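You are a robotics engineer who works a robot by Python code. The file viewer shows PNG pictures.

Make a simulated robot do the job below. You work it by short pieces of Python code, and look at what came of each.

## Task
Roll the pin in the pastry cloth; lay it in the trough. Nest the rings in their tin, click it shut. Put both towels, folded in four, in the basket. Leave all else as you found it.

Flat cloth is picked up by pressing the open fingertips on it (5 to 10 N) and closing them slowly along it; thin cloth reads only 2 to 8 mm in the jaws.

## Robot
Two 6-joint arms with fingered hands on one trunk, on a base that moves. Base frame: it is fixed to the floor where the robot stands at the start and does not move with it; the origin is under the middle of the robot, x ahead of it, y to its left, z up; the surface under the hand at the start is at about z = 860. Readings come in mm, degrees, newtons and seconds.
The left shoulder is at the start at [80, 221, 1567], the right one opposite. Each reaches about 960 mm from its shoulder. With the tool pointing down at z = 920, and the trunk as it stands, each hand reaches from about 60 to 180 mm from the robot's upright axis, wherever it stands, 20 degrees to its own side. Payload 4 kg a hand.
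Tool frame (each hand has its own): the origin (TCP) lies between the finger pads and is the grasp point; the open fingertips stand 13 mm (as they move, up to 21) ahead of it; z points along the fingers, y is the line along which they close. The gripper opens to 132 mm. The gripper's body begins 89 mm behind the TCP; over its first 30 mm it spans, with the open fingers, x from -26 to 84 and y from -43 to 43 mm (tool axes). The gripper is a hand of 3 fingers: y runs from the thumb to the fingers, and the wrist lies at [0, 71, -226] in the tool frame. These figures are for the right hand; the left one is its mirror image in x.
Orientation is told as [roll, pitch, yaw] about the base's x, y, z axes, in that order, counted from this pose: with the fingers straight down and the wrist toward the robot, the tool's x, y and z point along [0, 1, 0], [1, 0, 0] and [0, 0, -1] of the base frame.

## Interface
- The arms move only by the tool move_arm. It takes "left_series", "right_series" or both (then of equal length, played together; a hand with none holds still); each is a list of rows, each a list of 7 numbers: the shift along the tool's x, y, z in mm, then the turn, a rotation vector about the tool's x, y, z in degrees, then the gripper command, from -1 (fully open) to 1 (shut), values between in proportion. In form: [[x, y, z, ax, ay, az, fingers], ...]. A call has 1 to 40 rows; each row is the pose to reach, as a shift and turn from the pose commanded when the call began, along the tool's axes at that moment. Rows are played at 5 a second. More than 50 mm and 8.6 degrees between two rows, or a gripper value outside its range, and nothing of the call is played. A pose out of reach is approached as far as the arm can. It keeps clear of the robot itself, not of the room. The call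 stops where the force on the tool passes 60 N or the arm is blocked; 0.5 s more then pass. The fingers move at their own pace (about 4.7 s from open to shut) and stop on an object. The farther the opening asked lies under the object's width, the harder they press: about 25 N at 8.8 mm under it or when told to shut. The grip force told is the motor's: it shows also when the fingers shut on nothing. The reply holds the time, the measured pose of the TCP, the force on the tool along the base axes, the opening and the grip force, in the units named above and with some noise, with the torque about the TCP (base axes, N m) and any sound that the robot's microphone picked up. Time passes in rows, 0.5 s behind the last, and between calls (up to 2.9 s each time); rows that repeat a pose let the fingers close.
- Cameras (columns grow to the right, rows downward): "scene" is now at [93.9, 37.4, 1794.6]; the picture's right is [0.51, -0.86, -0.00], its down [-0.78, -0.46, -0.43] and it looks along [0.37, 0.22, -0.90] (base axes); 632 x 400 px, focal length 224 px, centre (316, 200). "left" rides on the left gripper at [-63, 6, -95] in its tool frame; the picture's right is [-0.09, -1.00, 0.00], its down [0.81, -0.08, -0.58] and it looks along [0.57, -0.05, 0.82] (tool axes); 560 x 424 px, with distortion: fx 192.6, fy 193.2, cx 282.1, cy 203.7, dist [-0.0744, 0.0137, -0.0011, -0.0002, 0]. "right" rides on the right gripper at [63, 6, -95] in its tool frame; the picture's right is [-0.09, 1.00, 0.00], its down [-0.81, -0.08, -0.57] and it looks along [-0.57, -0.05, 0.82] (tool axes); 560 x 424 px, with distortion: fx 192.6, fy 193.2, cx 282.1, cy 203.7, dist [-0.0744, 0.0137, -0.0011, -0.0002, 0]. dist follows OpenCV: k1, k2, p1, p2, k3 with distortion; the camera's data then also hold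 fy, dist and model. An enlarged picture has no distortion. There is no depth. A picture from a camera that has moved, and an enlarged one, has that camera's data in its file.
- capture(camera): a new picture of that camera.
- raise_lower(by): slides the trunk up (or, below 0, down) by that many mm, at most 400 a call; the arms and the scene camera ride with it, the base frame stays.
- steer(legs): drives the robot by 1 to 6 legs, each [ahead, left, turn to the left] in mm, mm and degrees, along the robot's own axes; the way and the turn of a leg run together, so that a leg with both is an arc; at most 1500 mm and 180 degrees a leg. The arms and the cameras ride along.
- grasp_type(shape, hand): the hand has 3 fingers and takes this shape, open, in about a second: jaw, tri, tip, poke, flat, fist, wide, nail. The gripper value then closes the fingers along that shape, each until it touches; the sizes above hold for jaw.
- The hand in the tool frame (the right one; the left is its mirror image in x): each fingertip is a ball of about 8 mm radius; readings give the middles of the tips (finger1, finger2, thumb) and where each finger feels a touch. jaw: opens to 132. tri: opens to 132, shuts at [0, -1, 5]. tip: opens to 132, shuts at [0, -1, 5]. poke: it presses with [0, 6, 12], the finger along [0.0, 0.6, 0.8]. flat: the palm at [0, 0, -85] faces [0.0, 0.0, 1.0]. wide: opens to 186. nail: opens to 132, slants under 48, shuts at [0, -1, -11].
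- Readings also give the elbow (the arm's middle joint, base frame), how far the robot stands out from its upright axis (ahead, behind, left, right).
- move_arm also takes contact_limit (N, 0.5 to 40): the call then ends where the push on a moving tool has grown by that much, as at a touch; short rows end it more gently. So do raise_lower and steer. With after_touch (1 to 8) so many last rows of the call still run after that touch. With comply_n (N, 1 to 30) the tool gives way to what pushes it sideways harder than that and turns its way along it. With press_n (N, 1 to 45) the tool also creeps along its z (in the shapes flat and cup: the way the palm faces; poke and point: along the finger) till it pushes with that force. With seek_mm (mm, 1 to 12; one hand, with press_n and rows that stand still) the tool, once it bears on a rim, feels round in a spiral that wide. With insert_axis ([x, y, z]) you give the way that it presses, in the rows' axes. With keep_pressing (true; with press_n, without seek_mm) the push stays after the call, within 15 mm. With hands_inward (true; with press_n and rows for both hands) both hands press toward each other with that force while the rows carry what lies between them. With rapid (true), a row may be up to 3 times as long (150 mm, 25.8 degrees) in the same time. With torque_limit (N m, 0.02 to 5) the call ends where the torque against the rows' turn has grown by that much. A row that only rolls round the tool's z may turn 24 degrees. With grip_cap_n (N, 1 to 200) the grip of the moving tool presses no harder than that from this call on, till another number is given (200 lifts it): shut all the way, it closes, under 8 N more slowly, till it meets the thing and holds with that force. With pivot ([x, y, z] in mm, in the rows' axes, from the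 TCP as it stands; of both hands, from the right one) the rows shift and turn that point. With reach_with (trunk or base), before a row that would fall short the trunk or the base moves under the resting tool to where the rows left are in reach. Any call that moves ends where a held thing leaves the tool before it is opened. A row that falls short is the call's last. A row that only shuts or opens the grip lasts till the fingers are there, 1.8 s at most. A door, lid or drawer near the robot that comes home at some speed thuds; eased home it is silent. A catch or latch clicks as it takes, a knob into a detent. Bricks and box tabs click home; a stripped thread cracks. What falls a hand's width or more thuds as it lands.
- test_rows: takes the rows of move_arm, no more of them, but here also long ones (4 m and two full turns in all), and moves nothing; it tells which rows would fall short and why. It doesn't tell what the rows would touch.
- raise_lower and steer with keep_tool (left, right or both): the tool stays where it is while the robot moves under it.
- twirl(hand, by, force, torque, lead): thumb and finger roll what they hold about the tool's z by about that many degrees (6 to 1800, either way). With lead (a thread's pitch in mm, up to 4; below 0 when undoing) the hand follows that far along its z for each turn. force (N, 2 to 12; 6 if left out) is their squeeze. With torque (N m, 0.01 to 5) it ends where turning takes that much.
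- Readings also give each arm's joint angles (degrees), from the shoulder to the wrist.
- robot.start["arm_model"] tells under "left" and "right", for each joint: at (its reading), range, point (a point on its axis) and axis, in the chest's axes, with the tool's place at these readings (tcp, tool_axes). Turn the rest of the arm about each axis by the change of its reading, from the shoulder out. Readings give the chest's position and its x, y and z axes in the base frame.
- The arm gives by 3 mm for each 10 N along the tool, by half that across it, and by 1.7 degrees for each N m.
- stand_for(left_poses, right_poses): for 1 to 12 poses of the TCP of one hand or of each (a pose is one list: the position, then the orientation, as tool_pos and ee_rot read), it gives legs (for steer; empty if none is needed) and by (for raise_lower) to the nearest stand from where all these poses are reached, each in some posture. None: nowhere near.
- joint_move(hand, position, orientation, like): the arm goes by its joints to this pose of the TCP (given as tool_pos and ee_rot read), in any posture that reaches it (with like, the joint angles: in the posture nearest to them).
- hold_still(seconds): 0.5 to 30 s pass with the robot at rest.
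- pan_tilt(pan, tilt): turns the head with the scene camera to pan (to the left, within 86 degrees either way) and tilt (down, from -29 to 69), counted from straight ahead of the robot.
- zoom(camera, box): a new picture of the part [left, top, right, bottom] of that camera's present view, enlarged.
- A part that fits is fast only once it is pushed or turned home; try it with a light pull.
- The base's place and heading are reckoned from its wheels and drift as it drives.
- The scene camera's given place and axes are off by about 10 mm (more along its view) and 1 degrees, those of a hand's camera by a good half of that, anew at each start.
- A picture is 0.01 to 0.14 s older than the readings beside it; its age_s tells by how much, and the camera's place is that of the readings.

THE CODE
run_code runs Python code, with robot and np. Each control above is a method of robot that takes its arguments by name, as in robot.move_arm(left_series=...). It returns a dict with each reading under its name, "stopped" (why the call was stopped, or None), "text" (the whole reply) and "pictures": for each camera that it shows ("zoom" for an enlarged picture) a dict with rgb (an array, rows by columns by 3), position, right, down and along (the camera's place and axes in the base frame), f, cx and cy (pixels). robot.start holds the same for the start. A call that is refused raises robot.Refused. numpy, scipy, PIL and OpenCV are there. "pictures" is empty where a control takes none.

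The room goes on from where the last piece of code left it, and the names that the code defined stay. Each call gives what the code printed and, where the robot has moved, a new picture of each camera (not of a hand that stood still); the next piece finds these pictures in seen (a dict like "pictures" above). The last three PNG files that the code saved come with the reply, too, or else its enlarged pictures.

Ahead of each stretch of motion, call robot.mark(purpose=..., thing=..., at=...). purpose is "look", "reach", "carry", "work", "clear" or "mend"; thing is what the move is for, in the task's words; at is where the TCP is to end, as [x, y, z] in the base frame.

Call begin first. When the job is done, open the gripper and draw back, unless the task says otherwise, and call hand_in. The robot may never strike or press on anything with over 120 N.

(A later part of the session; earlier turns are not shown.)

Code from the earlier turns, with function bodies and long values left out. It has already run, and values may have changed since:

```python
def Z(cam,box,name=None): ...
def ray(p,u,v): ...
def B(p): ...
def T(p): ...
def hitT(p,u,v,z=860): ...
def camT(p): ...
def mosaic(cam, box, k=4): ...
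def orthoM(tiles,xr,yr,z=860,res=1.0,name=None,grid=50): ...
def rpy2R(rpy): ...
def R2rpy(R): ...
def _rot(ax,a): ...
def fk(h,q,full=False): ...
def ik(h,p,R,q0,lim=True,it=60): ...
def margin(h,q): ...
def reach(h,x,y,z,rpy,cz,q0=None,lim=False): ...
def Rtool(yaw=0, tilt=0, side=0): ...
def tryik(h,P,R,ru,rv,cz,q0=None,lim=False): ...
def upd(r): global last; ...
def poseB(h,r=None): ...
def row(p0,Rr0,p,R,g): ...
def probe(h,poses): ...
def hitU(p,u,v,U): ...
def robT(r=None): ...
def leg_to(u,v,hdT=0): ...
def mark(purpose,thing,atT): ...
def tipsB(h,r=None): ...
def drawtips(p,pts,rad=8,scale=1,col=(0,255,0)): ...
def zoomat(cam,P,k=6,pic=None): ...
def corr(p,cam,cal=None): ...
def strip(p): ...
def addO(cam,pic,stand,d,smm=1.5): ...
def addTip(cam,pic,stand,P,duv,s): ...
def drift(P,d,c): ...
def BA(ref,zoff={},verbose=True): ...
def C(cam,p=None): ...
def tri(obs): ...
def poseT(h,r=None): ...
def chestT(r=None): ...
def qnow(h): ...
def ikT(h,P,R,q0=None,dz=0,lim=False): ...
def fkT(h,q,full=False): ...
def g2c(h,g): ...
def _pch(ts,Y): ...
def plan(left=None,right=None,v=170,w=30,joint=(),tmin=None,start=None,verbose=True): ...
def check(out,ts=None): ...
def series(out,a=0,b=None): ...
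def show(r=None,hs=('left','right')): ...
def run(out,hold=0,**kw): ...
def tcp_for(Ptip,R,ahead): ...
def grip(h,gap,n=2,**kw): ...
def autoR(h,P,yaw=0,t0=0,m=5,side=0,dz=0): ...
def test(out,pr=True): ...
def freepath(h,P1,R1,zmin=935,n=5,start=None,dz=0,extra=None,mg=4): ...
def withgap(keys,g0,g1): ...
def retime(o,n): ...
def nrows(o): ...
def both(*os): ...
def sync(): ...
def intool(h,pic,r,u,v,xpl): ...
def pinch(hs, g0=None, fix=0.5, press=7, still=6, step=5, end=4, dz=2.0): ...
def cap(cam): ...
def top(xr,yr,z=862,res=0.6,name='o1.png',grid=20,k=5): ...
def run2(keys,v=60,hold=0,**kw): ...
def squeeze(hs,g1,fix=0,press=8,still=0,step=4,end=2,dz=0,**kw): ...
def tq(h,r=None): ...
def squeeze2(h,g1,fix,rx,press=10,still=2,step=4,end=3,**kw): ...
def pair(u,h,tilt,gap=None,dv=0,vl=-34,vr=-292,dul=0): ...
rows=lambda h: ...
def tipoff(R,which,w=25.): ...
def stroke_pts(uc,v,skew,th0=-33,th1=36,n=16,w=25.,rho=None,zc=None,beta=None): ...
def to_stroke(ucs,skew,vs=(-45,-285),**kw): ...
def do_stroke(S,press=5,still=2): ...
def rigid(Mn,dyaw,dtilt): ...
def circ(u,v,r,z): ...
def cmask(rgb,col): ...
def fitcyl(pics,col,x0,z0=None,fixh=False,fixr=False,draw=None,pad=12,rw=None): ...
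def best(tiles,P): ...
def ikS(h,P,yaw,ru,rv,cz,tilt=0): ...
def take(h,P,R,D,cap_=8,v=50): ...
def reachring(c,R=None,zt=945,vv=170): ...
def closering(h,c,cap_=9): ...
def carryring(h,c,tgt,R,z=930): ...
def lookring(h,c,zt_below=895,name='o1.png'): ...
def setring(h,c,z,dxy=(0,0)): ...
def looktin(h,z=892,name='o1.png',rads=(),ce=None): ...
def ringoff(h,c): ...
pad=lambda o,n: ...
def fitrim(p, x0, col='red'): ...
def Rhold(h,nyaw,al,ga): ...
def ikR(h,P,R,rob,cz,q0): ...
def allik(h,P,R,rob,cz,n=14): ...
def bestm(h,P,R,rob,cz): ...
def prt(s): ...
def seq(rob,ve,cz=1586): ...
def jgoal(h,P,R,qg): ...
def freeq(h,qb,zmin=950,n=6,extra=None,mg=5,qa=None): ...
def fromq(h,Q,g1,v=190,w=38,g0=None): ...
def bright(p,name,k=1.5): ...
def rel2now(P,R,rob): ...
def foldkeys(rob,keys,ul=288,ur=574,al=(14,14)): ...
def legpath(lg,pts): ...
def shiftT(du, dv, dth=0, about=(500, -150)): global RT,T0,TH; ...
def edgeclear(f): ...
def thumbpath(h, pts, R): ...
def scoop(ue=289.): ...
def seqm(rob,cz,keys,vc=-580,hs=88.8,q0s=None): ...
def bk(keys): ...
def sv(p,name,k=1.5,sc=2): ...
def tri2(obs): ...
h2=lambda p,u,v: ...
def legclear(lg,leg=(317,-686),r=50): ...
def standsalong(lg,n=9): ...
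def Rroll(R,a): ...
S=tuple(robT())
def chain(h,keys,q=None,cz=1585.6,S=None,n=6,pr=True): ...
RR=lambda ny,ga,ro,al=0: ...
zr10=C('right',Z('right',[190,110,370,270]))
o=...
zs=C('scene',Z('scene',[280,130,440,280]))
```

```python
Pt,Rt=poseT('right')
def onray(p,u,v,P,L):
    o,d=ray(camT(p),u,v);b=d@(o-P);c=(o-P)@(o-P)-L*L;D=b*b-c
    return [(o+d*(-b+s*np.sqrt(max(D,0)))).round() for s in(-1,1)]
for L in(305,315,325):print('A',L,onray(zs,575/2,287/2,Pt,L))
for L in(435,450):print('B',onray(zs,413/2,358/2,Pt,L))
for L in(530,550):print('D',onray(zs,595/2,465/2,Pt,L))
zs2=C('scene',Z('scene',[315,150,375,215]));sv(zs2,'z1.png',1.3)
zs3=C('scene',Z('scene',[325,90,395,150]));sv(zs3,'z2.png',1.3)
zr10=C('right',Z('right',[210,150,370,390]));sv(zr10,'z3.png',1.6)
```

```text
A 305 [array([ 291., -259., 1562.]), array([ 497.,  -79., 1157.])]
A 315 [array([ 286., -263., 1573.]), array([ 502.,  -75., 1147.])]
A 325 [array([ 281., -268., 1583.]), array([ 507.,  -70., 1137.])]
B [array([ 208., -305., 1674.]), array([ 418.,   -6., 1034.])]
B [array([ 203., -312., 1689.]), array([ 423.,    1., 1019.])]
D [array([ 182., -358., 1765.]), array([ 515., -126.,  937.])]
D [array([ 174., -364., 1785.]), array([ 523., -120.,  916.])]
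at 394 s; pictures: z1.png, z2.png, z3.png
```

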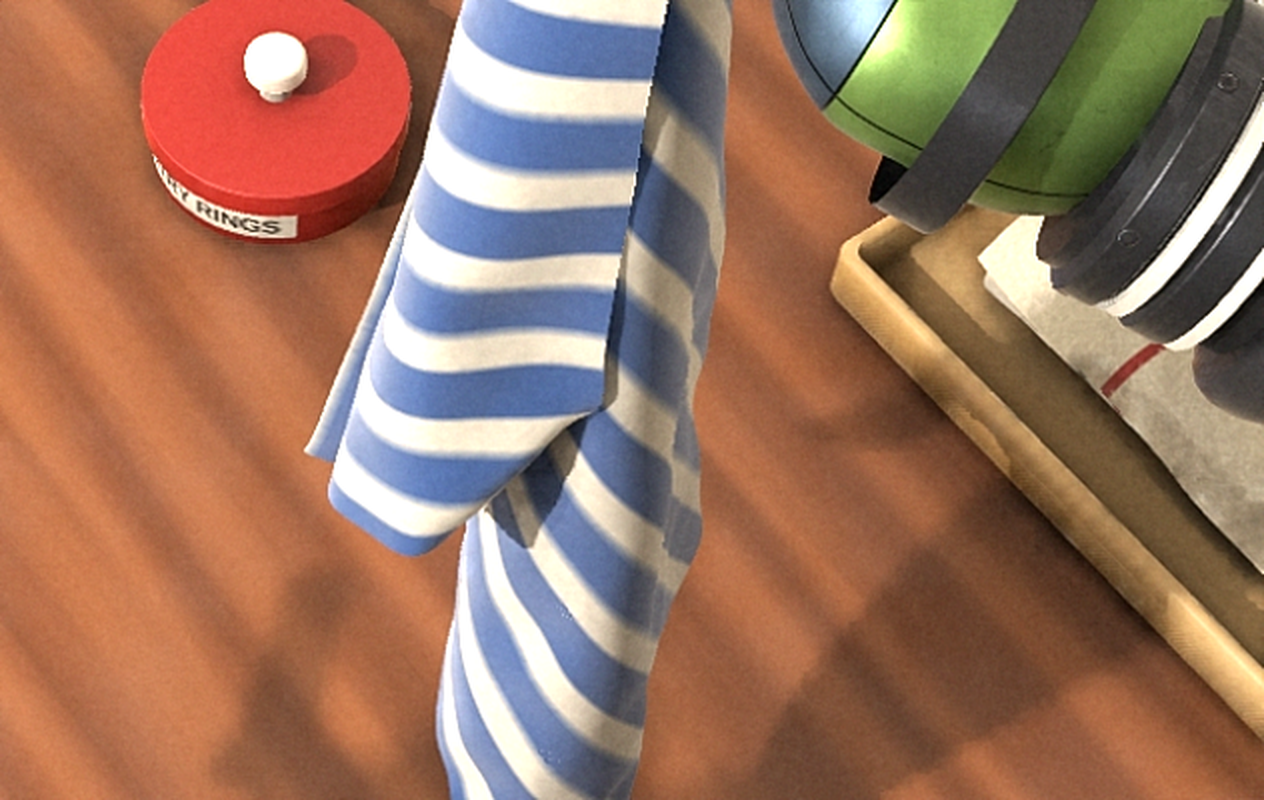

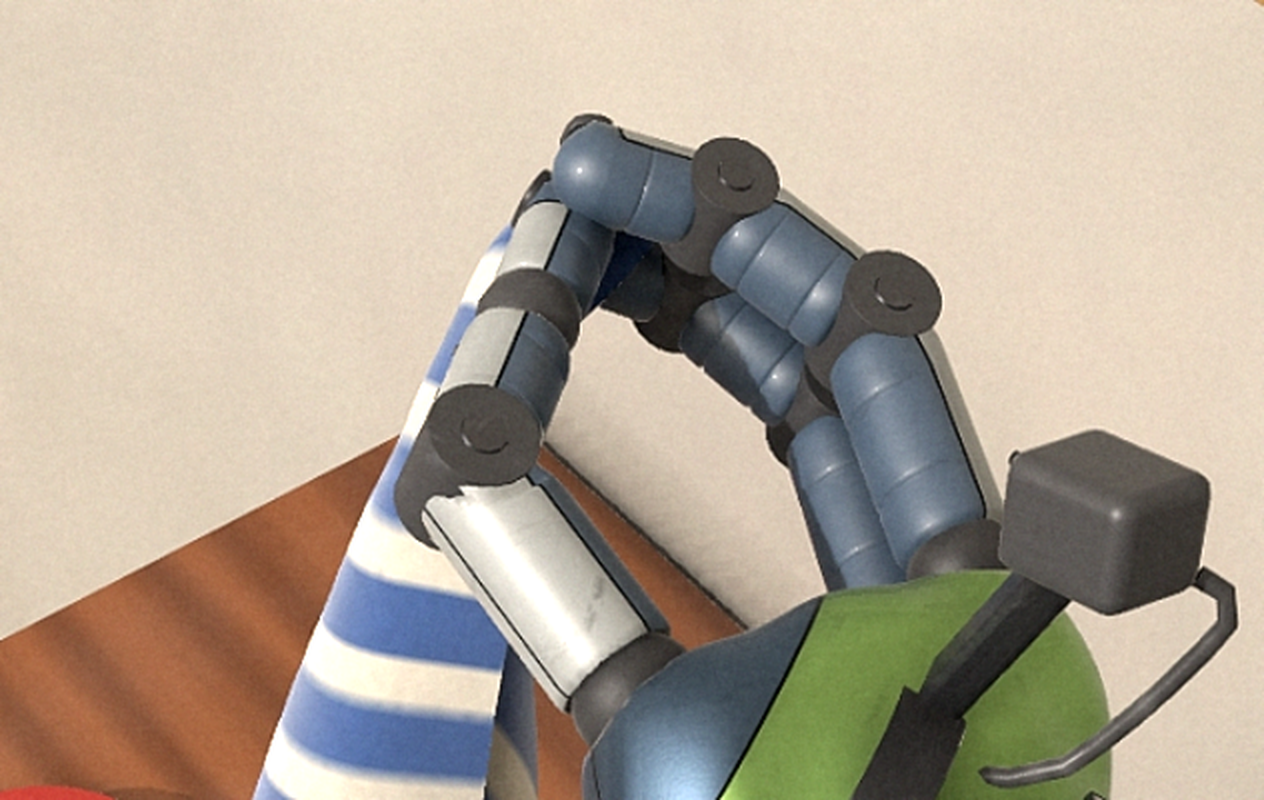

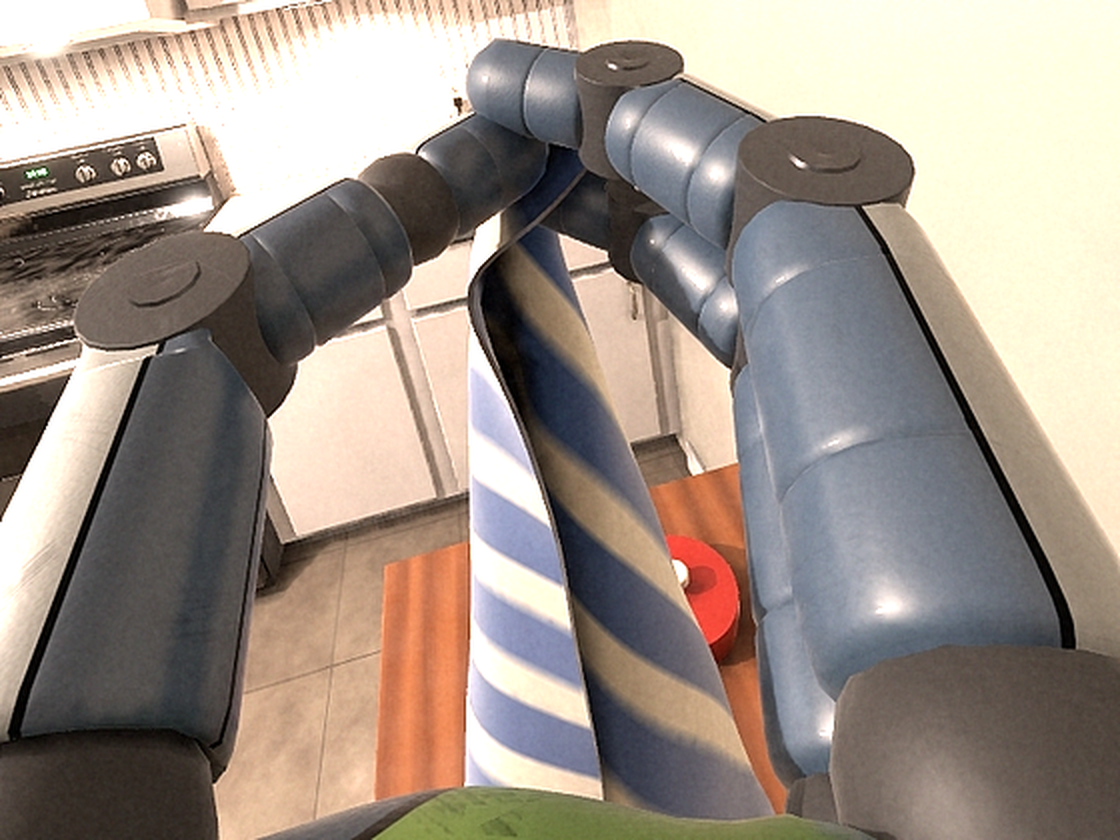

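```python
zs2=C('scene',Z('scene',[315,150,375,215]));sv(zs2,'z1.png',1.3)
for L in(305,320):print('A',L,onray(zs2,420/2,555/2,Pt,L)[1])
print('kink',onray(zs2,603/2,405/2,Pt,255)[1],'left',onray(zs2,330/2,495/2,Pt,330)[1])
RL=lambda ny,ga,ro,al=0: Rroll(Rhold('left',ny,al,ga),ro)
for ny,ga,ro in[(62,100,150),(70,100,160),(55,100,140),(65,90,155)]:
    print(ny,ga,ro);chain('right',[((490,-40,1460),RR(ny,ga,ro))])
chain('left',[((260,-60,1140),RL(58,85,-35)),((400,-200,1160),RL(68,88,-90)),((470,-50,1160),RL(68,88,-90)),((380,-60,1330),RL(80,100,-45)),((283,-95,1335),RL(90,108,0,14))]);
```

```text
A 305 [ 403.  -80. 1170.]
A 320 [ 409.  -71. 1152.]
kink [ 454.  -88. 1211.] left [ 403.  -36. 1143.]
62 100 150
[ 490.  -40. 1460.] err 0 m 16 [-17.  -7. 129. 136. -16.  11.]
70 100 160
[ 490.  -40. 1460.] err 0 m 16 [-14.  -7. 128. 141. -21.  22.]
55 100 140
[ 490.  -40. 1460.] err 0 m 15 [-21.  -7. 130. 120. -10.  13.]
65 90 155
[ 490.  -40. 1460.] err 0 m 12 [-17.  -6. 135.  73. -10.  83.]
[ 260.  -60. 1140.] err 0 m 22 [-33. -36. 125. -12. -36.  60.]
[ 400. -200. 1160.] err 0 m -9 [-75. -12. 101. -89. -48. 181.]
[ 470.  -50. 1160.] err 0 m -9 [-48.  -4.  93. -87. -20. 179.]
[ 380.  -60. 1330.] err 0 m 20 [-55.  -5. 124. -52. -68.  94.]
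[ 283.  -95. 1335.] err 0 m 15 [-65. -15. 132. -69. -98.  60.]
at 394 s; pictures: z1.png
```

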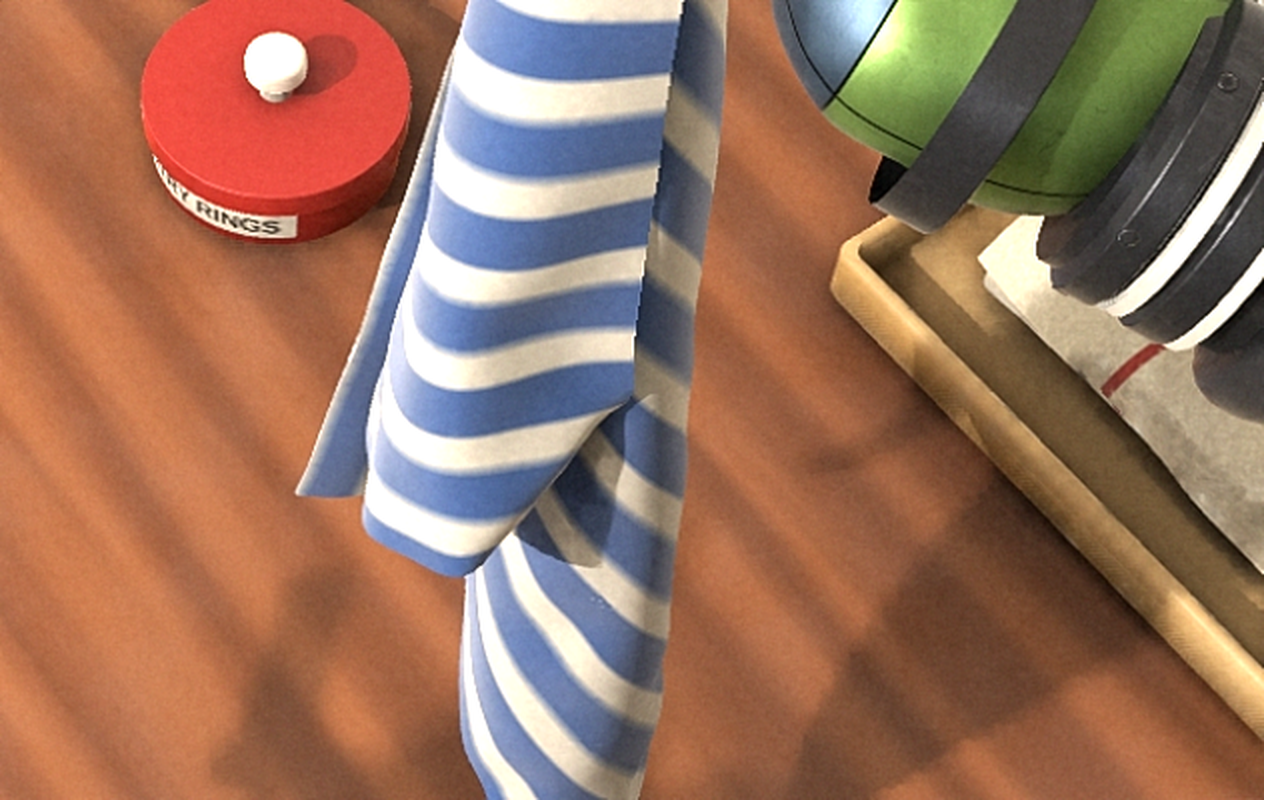

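```python
S=tuple(robT());q0=np.array([-50,-4,93,-60,-40,150.])
for A_ in[(450,-60,1170),(400,-20,1170),(450,40,1170)]:
  for ny in(60,75,90,105):
    L=[]
    for ga in(65,80,95):
        R=RL(ny,ga,-90);r_=[]
        for back in(0,130):
            q,e=ikR('left',np.array(A_)-back*R[:,2],R,S,1585.6,q0);r_.append(q.round()[3:].astype(int).tolist()+[int(margin('left',q))])
        L.append((ga,r_))
    print(A_,ny,L)
```

```text
(450, -60, 1170) 60 [(65, [[-5, -35, 112, 33], [-28, -48, 134, 16]]), (80, [[-29, -16, 126, 40], [-63, -34, 160, 12]]), (95, [[-132, -11, 219, -46], [-108, -33, 196, -24]])]
(450, -60, 1170) 75 [(65, [[-37, -43, 144, 27], [-49, -62, 153, 19]]), (80, [[-66, -33, 163, 9], [-73, -54, 168, 3]]), (95, [[-103, -32, 190, -17], [-99, -53, 187, -14]])]
(450, -60, 1170) 90 [(65, [[-54, -55, 163, 9], [-60, -73, 164, 7]]), (80, [[-76, -51, 173, -1], [-78, -69, 174, -2]]), (95, [[-99, -51, 186, -14], [-97, -69, 187, -14]])]
(450, -60, 1170) 105 [(65, [[-63, -68, 174, -2], [-67, -82, 174, -2]]), (80, [[-80, -67, 180, -8], [-82, -80, 182, -10]]), (95, [[-97, -67, 187, -15], [-96, -82, 194, -21]])]
(400, -20, 1170) 60 [(65, [[12, -35, 95, 28], [-17, -42, 124, 10]]), (80, [[11, -13, 86, 35], [-59, -25, 157, 15]]), (95, [[-12, 8, 99, 46], [-120, -27, 208, -36]])]
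(400, -20, 1170) 75 [(65, [[-27, -38, 134, 32], [-44, -58, 149, 19]]), (80, [[-59, -26, 156, 16], [-71, -49, 167, 4]]), (95, [[-108, -24, 195, -22], [-100, -49, 189, -16]])]
(400, -20, 1170) 90 [(65, [[-49, -51, 157, 15], [-57, -70, 160, 11]]), (80, [[-73, -45, 170, 2], [-77, -65, 172, 0]]), (95, [[-99, -45, 186, -13], [-97, -65, 185, -12]])]
(400, -20, 1170) 105 [(65, [[-60, -64, 170, 2], [-65, -80, 170, 2]]), (80, [[-78, -62, 177, -4], [-80, -78, 178, -5]]), (95, [[-97, -62, 185, -12], [-96, -78, 188, -15]])]
(450, 40, 1170) 60 [(65, [[20, -37, 86, 39], [0, -43, 107, 18]]), (80, [[32, -16, 65, 45], [-24, -17, 121, 28]]), (95, [[-47, 11, 134, 37], [-143, -14, 230, -58]])]
(450, 40, 1170) 75 [(65, [[-17, -36, 124, 43], [-33, -51, 139, 26]]), (80, [[-48, -20, 145, 27], [-64, -38, 160, 12]]), (95, [[-116, -18, 203, -30], [-104, -36, 191, -19]])]
(450, 40, 1170) 90 [(65, [[-44, -45, 152, 19], [-51, -63, 156, 16]]), (80, [[-71, -38, 168, 3], [-74, -56, 170, 1]]), (95, [[-103, -38, 190, -18], [-99, -55, 188, -15]])]
(450, 40, 1170) 105 [(65, [[-58, -57, 169, 3], [-62, -73, 169, 3]]), (80, [[-79, -55, 178, -6], [-80, -69, 179, -7]]), (95, [[-100, -56, 190, -17], [-99, -71, 193, -20]])]
at 394 s; pictures: none, as the robot has not moved
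```

```python
mark('reach','blue towel',(365,-185,1235))
o=plan(left=[((275,-50,1165),RL(62,74,-42),42),((365,-185,1235),RL(72,68,-90),36)],right=[((490,-47,1460),RR(74,102,128),None),((490,-42,1460),RR(70,100,160),None)],v=130,w=26)
if test(o): r=run(o,hold=5)
```

```text
left rows 20 keys [9, 20] min margin 14.0 at 12 [-48.8 -27.8 133.  -19.2 -51.7  98.6] ikerr 0.0 max dq 13 end q [-72.5 -13.3 127.8 -52.4 -61.3 153.6] zmin 1110 wrist umax 233 zmin 1218
right rows 20 keys [9, 20] min margin 15.2 at 1 [  1.3  -2.1 131.8  85.4 -61.8  32.8] ikerr 0.0 max dq 4 end q [-13.2  -7.1 128.6 140.5 -21.4  22.6] zmin 1460 wrist umax 514 zmin 1355
  left T [ 364.2 -185.6 1234.9] z-axis [ 28.  88. -37.] F [-2.9  1.   2.1] gap 35.8 grip 0.1 q [-73.6 -13.1 127.8 -53.3 -62.3 153.9]
  right T [ 490.3  -42.7 1460.2] z-axis [34. 92. 17.] F [-0.2 -1.6  1.1] gap 2.6 grip 25.0 q [-13.1  -7.8 129.7 139.7 -21.   23.2]
  t 400.2 chest z 1585.5 stopped None {'left_mean force': [-2.64, -0.45, 1.71], 'right_mean force': [-0.02, -1.51, 1.45], "left joints allow a turn about the tool's z of": [30.0, -10.0], "right joints allow a turn about the tool's z of": [0.0, -170.0]}
at 400 s; pictures: scene, right, left
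```

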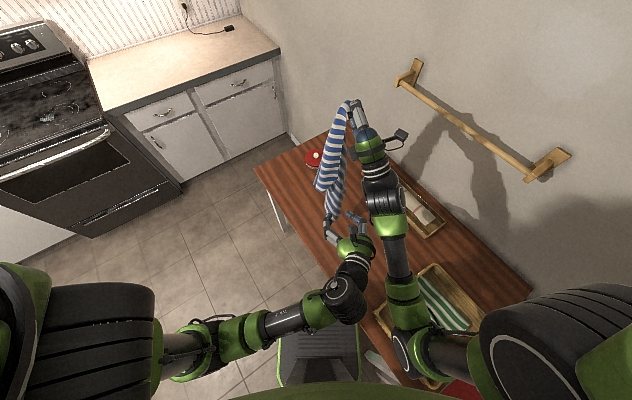

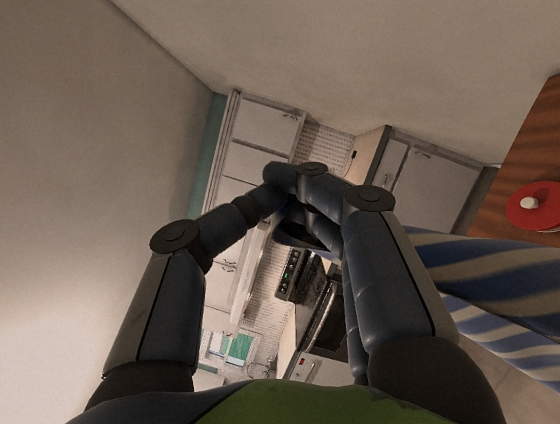

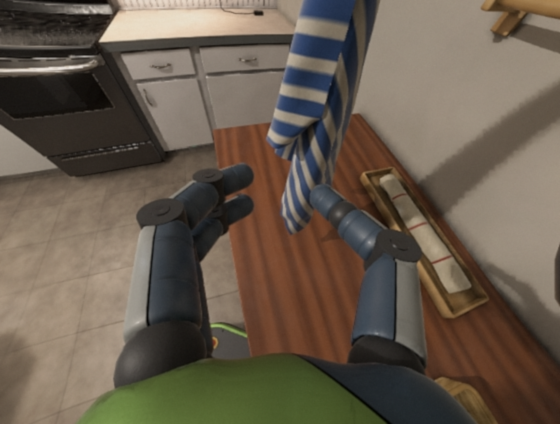

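```python
zs2=C('scene',Z('scene',[305,140,385,220]));sv(zs2,'z1.png',1.3)
pl=cap('left');sv(pl,'z2.png',1.4)
```

```text
at 400 s; pictures: z1.png, z2.png
```

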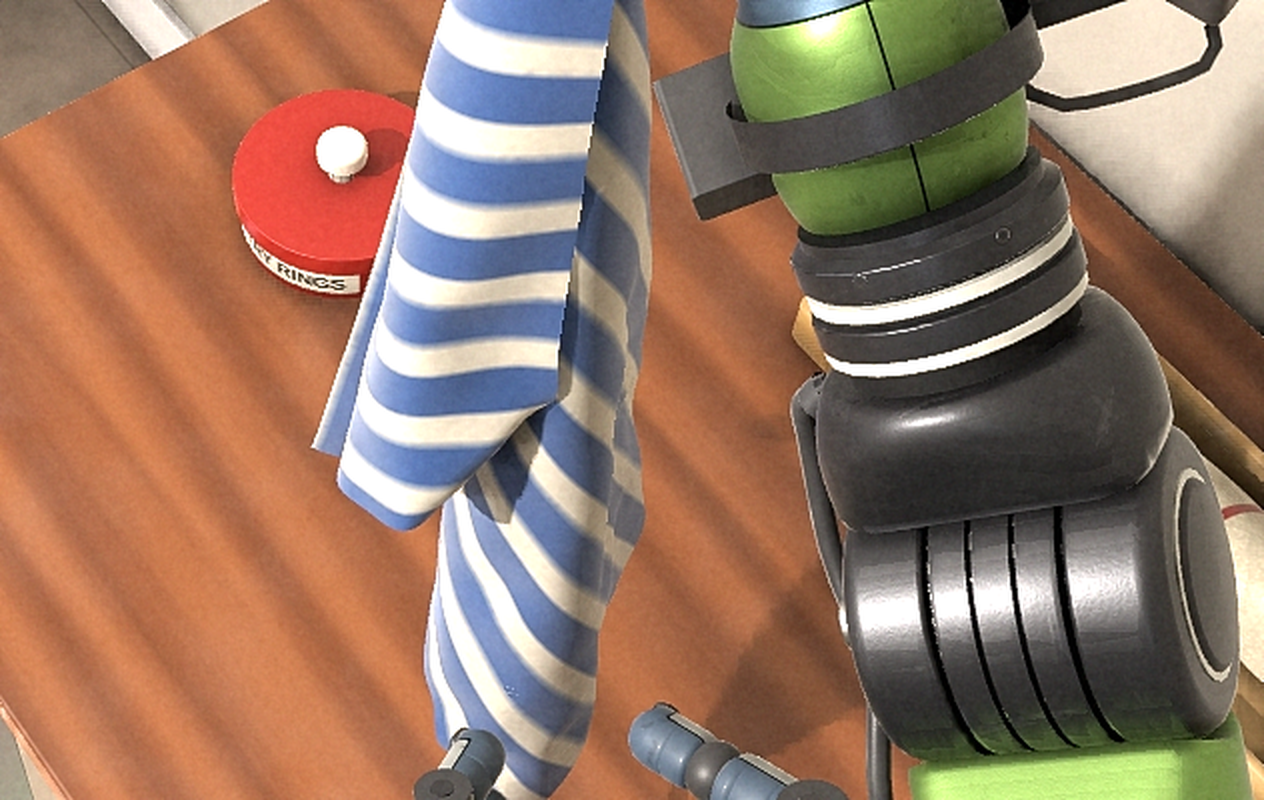

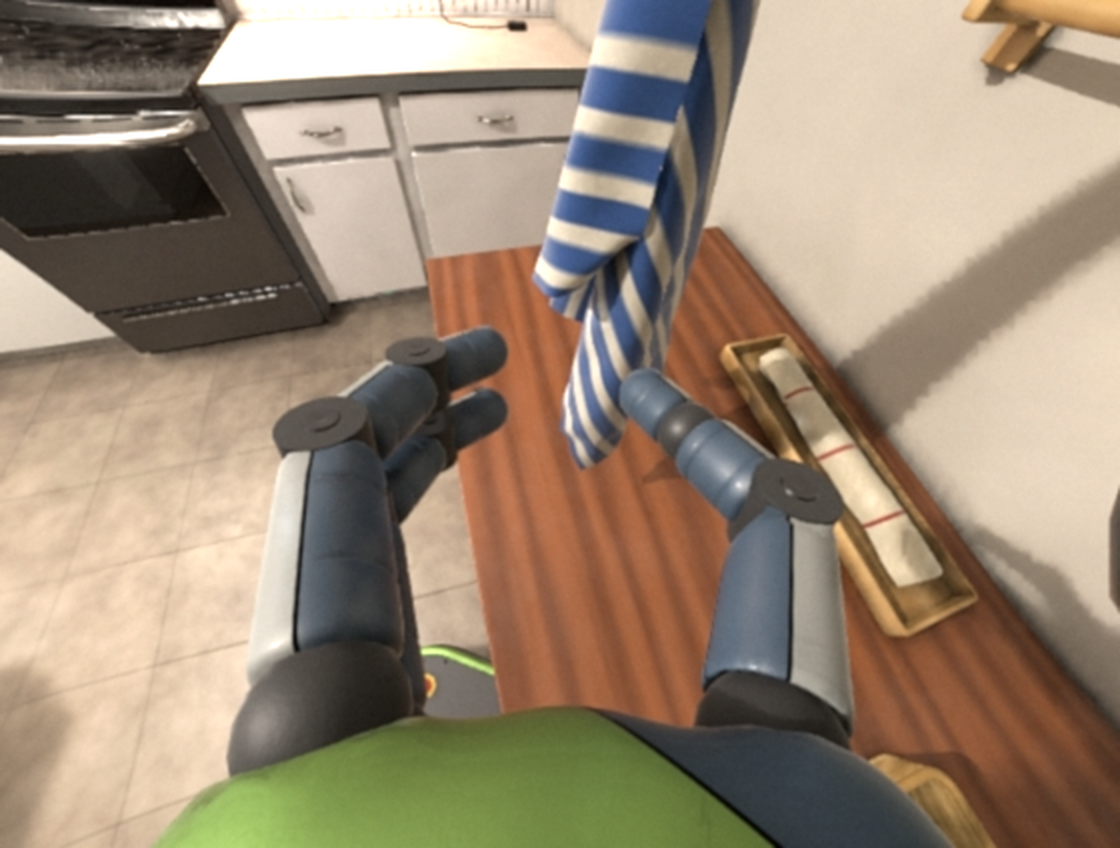

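```python
zl2=C('left',Z('left',[255,85,355,175]));sv(zl2,'z1.png',1.5)
zs2=C('scene',Z('scene',[310,165,350,200]));sv(zs2,'z2.png',1.3)
zr10=C('right',Z('right',[240,150,360,270]));sv(zr10,'z3.png',2.5)
```

```text
at 400 s; pictures: z1.png, z2.png, z3.png
```

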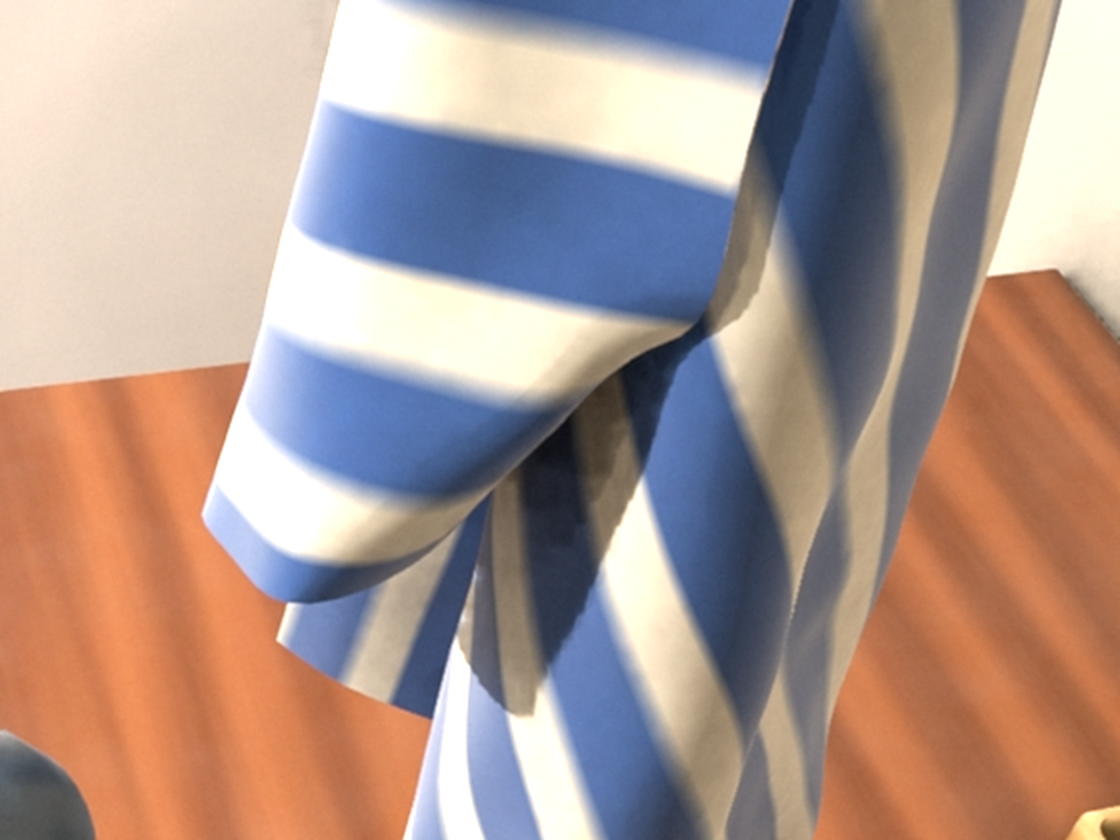

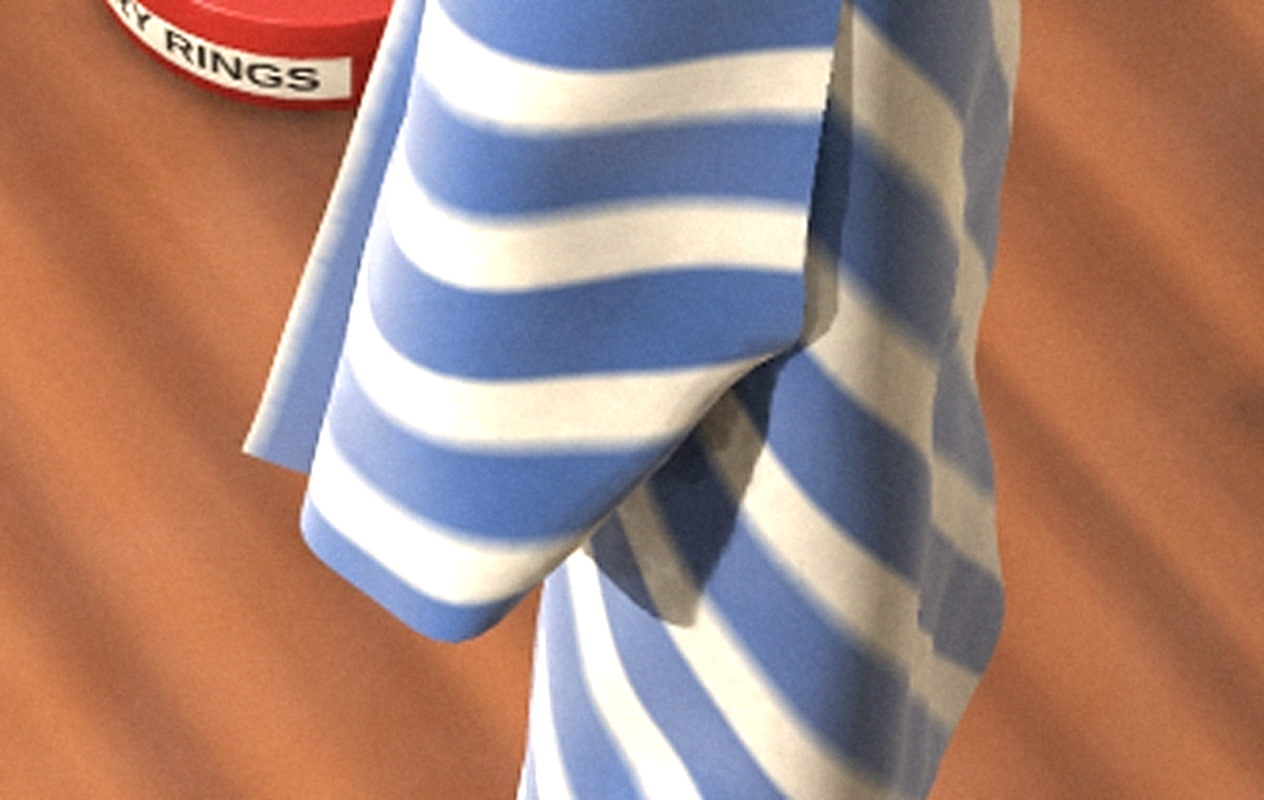

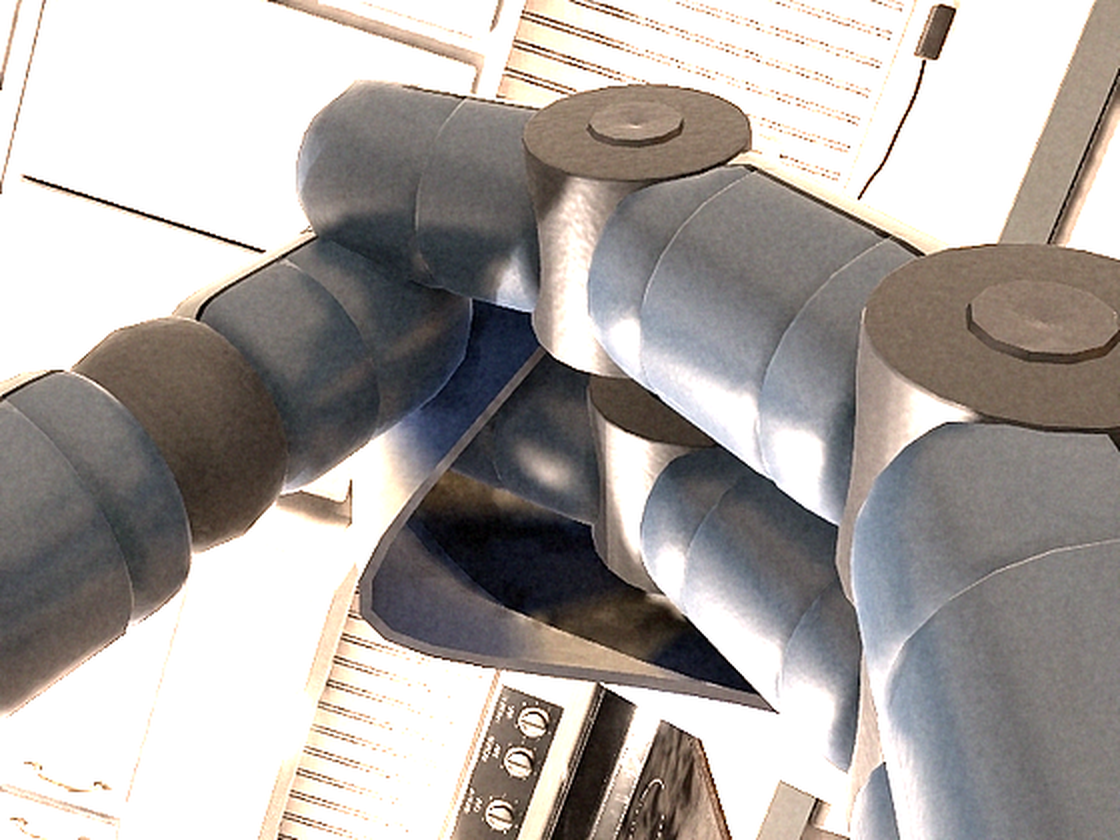

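```python
for k,a,b in(('kink',(710,310),(803,340)),('h1',(735,190),(803,270)),('h2',(768,80),(808,205)),('bot',(295,602),(455,642)),('B',(280,640),(245,452)),('shadowtip',(525,715),(690,625)),('sh2',(640,475),(745,505)),('sh3',(712,335),(805,345)),('botleft',(205,515),(305,530)),('diag1',(560,410),(690,430)),('diag2',(480,495),(590,535))):
    X,e=tri2([h2(zl2,*a),h2(zs2,*b)]);print(k,X,e)
print(poseT('right')[0],T(zl2['position']),T(zs2['position']))
```

```text
kink [ 451.4  -67.  1205.4] [[-5.2, 0.3], [4.5, -1.2]]
h1 [ 451.6  -64.8 1220.1] [[-5.4, 0.3], [4.5, -1.2]]
h2 [ 453.2  -62.6 1232.2] [[-6.2, 0.3], [5.1, -1.2]]
bot [ 400.5  -54.4 1152.8] [[-7.0, 2.9], [6.0, -4.8]]
B [ 432.1   52.8 1042.4] [[-5.5, 2.4], [6.1, -5.2]]
shadowtip [ 440.8  -61.8 1128.7] [[-4.8, 1.0], [4.7, -2.4]]
sh2 [ 437.3  -78.5 1190. ] [[-16.4, 1.1], [14.2, -4.5]]
sh3 [ 453.5  -65.6 1200.6] [[-5.6, 0.3], [4.9, -1.3]]
botleft [ 395.7  -19.5 1142.5] [[-4.2, 2.0], [3.7, -3.4]]
diag1 [ 435.9  -61.7 1188.3] [[-3.8, 0.6], [3.3, -1.4]]
diag2 [ 422.   -62.2 1175.6] [[-16.3, 3.3], [14.2, -7.1]]
[ 490.3  -42.7 1460.2] [ 338.  -251.6 1335.4] [ 159.6 -374.2 1821.8]
at 400 s; pictures: none, as the robot has not moved
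```

```python
print(tri2([h2(zl2,345,680),h2(zs2,305,470)]))
Q=chain('left',[((285,-90,1190),RL(45,72,-90)),((310,70,1115),RL(0,74,-90)),((445,52,1062),RL(-5,74,-90)),((330,0,1180),RL(35,85,-55)),((265,-120,1280),RL(80,100,-10)),((265,-150,1260),RL(90,100,0,14))])
Q2=chain('right',[((540,-70,1400),RR(80,102,110)),((640,-120,1310),RR(88,100,40)),((690,-150,1260),RR(90,98,0,14))])
for cz in(1586,1496):
  for h,u,q in(('left',265,Q[-1]),('right',690,Q2[-1])):
    L=[]
    for v,z,ga in[(-150,1215,90),(-110,1165,82),(-30,1115,72),(50,1040,60),(-20,960,44),(-110,880,27),(-160,950,30)]:
        q,e=ikR(h,(u,v,z),Rhold(h,90,14,ga),S,cz,q);L.append((int(e),int(margin(h,q)),int(q[2]),int(q[4])))
    print(cz,h,L)
```

```text
(array([ 447.3,   52.5, 1025.9]), [[-10.0, 3.7], [11.7, -8.7]])
[ 285.  -90. 1190.] err 0 m 12 [-17. -38. 133.  61. -39.  38.]
[ 310.   70. 1115.] err 0 m 1 [  18.   10.   79.   76. -114.    3.]
[ 445.   52. 1062.] err 0 m 4 [   2.   23.   50.   74. -100.   -9.]
[ 330.    0. 1180.] err 0 m 19 [ -2. -20. 120.  55. -64.   1.]
[ 265. -120. 1280.] err 0 m 12 [-71. -18. 130. -62. -99.  81.]
[ 265. -150. 1260.] err 0 m 8 [ -77.  -17.  126.  -63. -107.   75.]
[ 540.  -70. 1400.] err 0 m 20 [ 10.  -4. 121. 104. -68.  29.]
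[ 640. -120. 1310.] err 0 m 19 [ 28.   4. 111.  70. -96. -23.]
[ 690. -150. 1260.] err 0 m 18 [ 35.  10.  99.  57. -94. -72.]
1586 left [(0, 9, 125, -105), (0, 20, 124, -94), (0, 25, 121, -81), (0, 38, 108, -76), (0, 37, 101, -77), (0, 38, 91, -76), (0, 33, 108, -81)]
1586 right [(0, 19, 96, -95), (0, 23, 89, -91), (0, 29, 74, -85), (0, 36, 38, -72), (0, 22, 24, -72), (19, 29, 31, -82), (0, 18, 57, -96)]
1496 left [(0, 0, 137, -115), (0, 7, 136, -107), (0, 13, 133, -96), (0, 23, 122, -91), (0, 22, 117, -92), (0, 24, 109, -90), (0, 18, 123, -96)]
1496 right [(0, 10, 106, -104), (0, 12, 100, -102), (0, 17, 86, -97), (0, 25, 60, -89), (0, 19, 56, -95), (0, 16, 48, -98), (0, 1, 75, -113)]
at 400 s; pictures: none, as the robot has not moved
```

```python
mark('reach','blue towel',(335,28,1100))
o=plan(left=[((300,-110,1185),RL(50,70,-90),38),((335,28,1100),RL(14,74,-90),40)],v=130,w=26)
if test(o): r=run(o)
zl2=C('left',Z('left',[200,90,380,250]));sv(zl2,'z1.png',1.5)
zs2=C('scene',Z('scene',[290,155,350,210]));sv(zs2,'z2.png',1.3)
```

```text
left rows 12 keys [5, 12] min margin 12.7 at 4 [-48.7 -34.6 134.3 -14.2 -26.1 118.2] ikerr 0.0 max dq 47 end q [ 11.   -3.6  91.9  77.8 -93.4   8.1] zmin 1100 wrist umax 233 zmin 1162
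  left T [ 335.4   28.1 1099.9] z-axis [ 93.  23. -27.] F [-3.3 -0.5  1.4] gap 38.4 grip 0.2 q [ 10.7  -4.2  92.7  78.  -93.2   8.2]
  t 403.6 chest z 1585.6 stopped None {"left joints allow a turn about the tool's z of": [180.0, -140.0]}
at 404 s; pictures: scene, left, z1.png, z2.png
```

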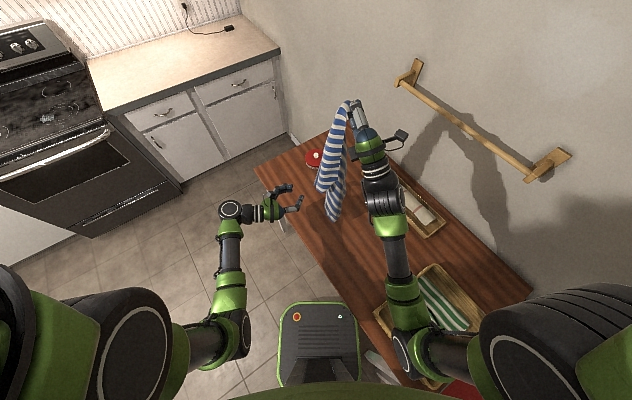

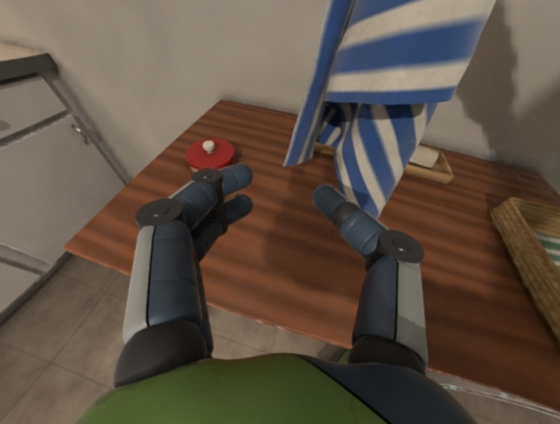

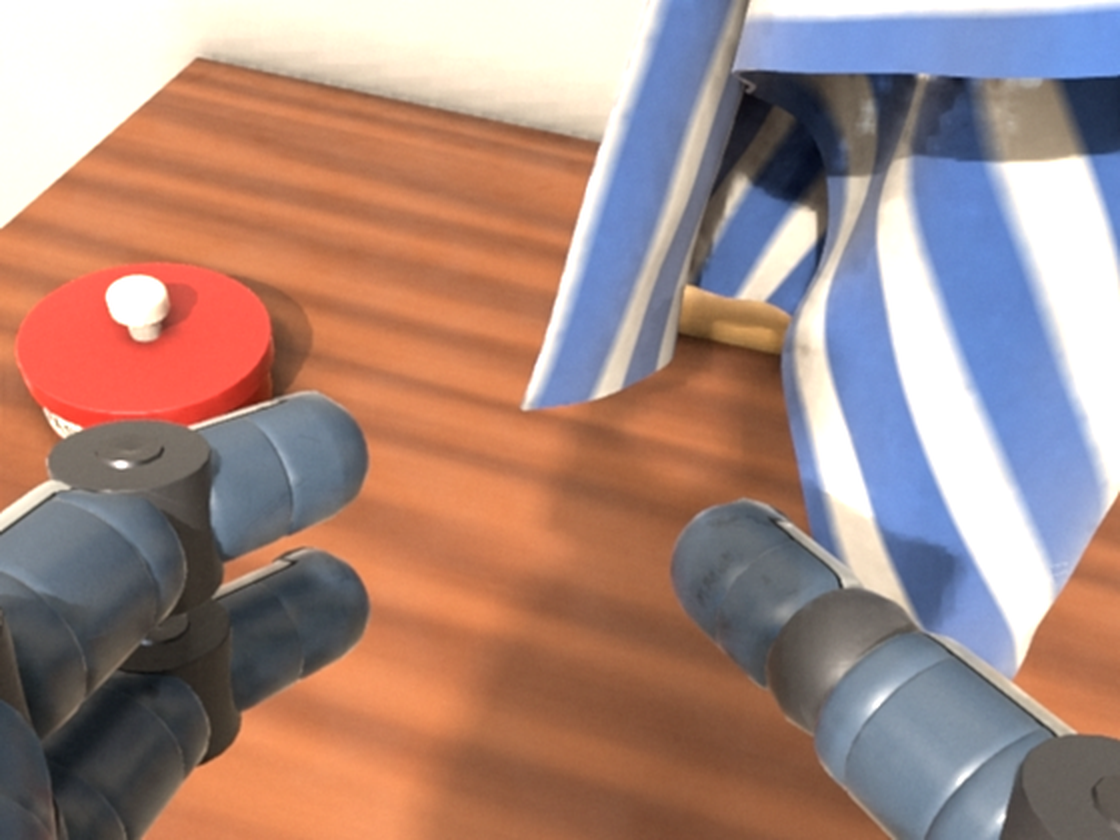

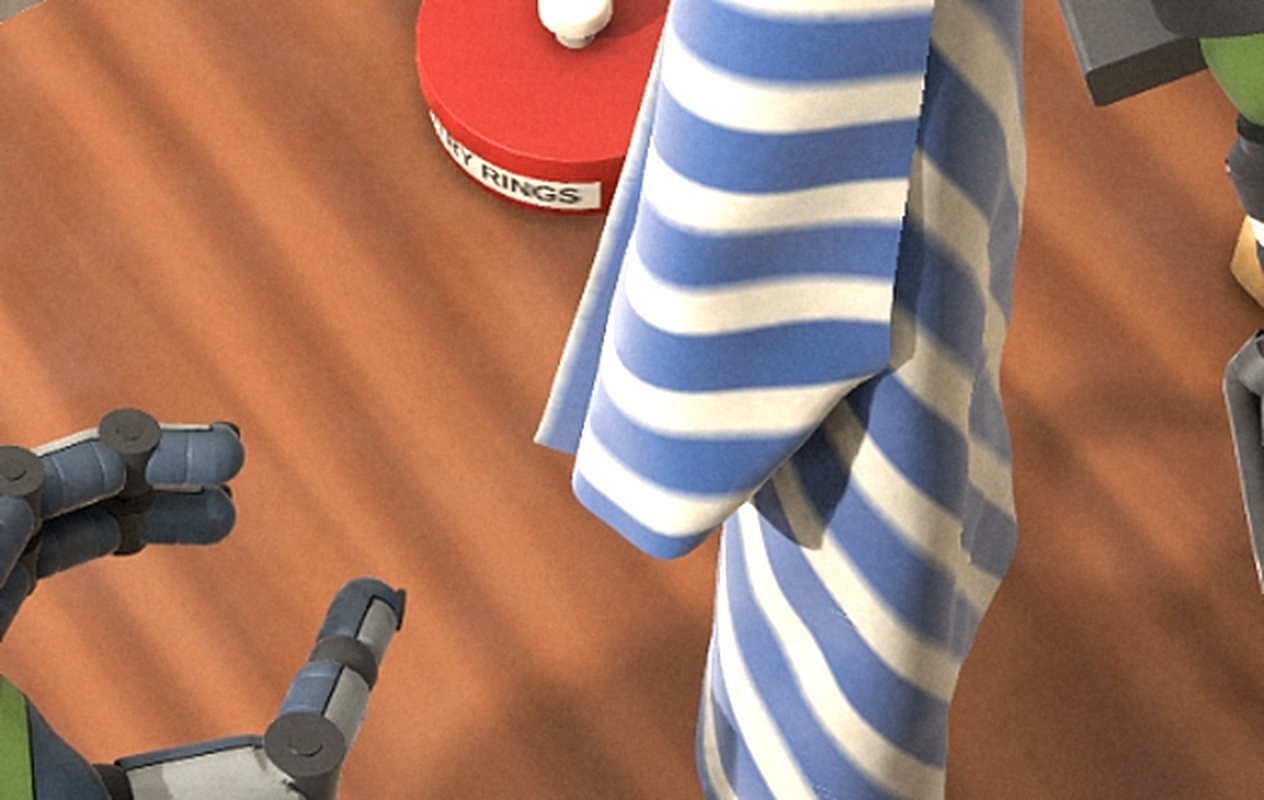

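```python
Pt,Rt=poseT('left')
XB,e=tri2([h2(zl2,523,408),h2(zs2,535,441)]);print(XB,e,'tool',(Rt.T@(XB-Pt)).round())
def edge3(p1,a,p2,b1,b2):
    # point a of picture 1 on the plane that picture 2's line b1-b2 spans
    o,d=ray(camT(p1),a[0]/2,a[1]/2);o2,d1=ray(camT(p2),b1[0]/2,b1[1]/2);_,d2=ray(camT(p2),b2[0]/2,b2[1]/2);n=np.cross(d1,d2)
    return o+d*((o2-o)@n/(d@n))
for a in[(523,408),(565,260),(600,145),(655,0)]:
    X=edge3(zl2,a,zs2,(535,441),(622,180));print('long',X.round(),(Rt.T@(X-Pt)).round())
for a in[(560,405),(592,400),(622,390),(670,363)]:
    X=edge3(zl2,a,zs2,(535,441),(575,453));print('hem',X.round(),(Rt.T@(X-Pt)).round())
```

```text
[ 425.    44.5 1051. ] [[-1.1, -1.4], [0.3, 1.4]] tool [ 22.  -6. 101.]
long [ 424.   44. 1052.] [22. -6. 99.]
long [ 429.   40. 1086.] [-12. -11.  94.]
long [ 432.   37. 1108.] [-34. -15.  90.]
long [ 434.   32. 1132.] [-57. -20.  84.]
hem [ 436.   37. 1045.] [ 26. -15. 111.]
hem [ 441.   31. 1044.] [ 26. -23. 115.]
hem [ 443.   24. 1047.] [ 22. -30. 114.]
hem [ 441.   15. 1059.] [ 12. -38. 107.]
at 404 s; pictures: none, as the robot has not moved
```

```python
RGL=RL(-4,80,-90);X=np.array([444,31,1068.]);PG=X-4.5*RGL[:,2]
mark('reach','blue towel',PG)
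o=plan(left=[(PG-55*RGL[:,2]+[0,2,0],RL(0,79,-90),38),(PG,RGL,34)],v=[80,55],w=22)
if test(o): r=run(o)
zl2=C('left',Z('left',[210,120,360,250]));sv(zl2,'z1.png',1.5)
zs2=C('scene',Z('scene',[290,155,350,210]));sv(zs2,'z2.png',1.3)
```

```text
left rows 10 keys [4, 10] min margin 13.4 at 4 [   7.4   10.9   67.7   79.  -101.6   -6.3] ikerr 0.0 max dq 8 end q [  1.5  19.   54.   79.2 -98.9 -12.1] zmin 1069 wrist umax 223 zmin 1108
  left T [ 439.9   31.1 1068.6] z-axis [ 98.  -7. -18.] F [-3.   0.1  0.8] gap 33.9 grip 0.2 q [  1.3  17.9  56.1  79.1 -98.8 -11.1]
  t 406.3 chest z 1585.5 stopped None {"left joints allow a turn about the tool's z of": [160.0, -170.0]}
at 406 s; pictures: scene, left, z1.png, z2.png
```

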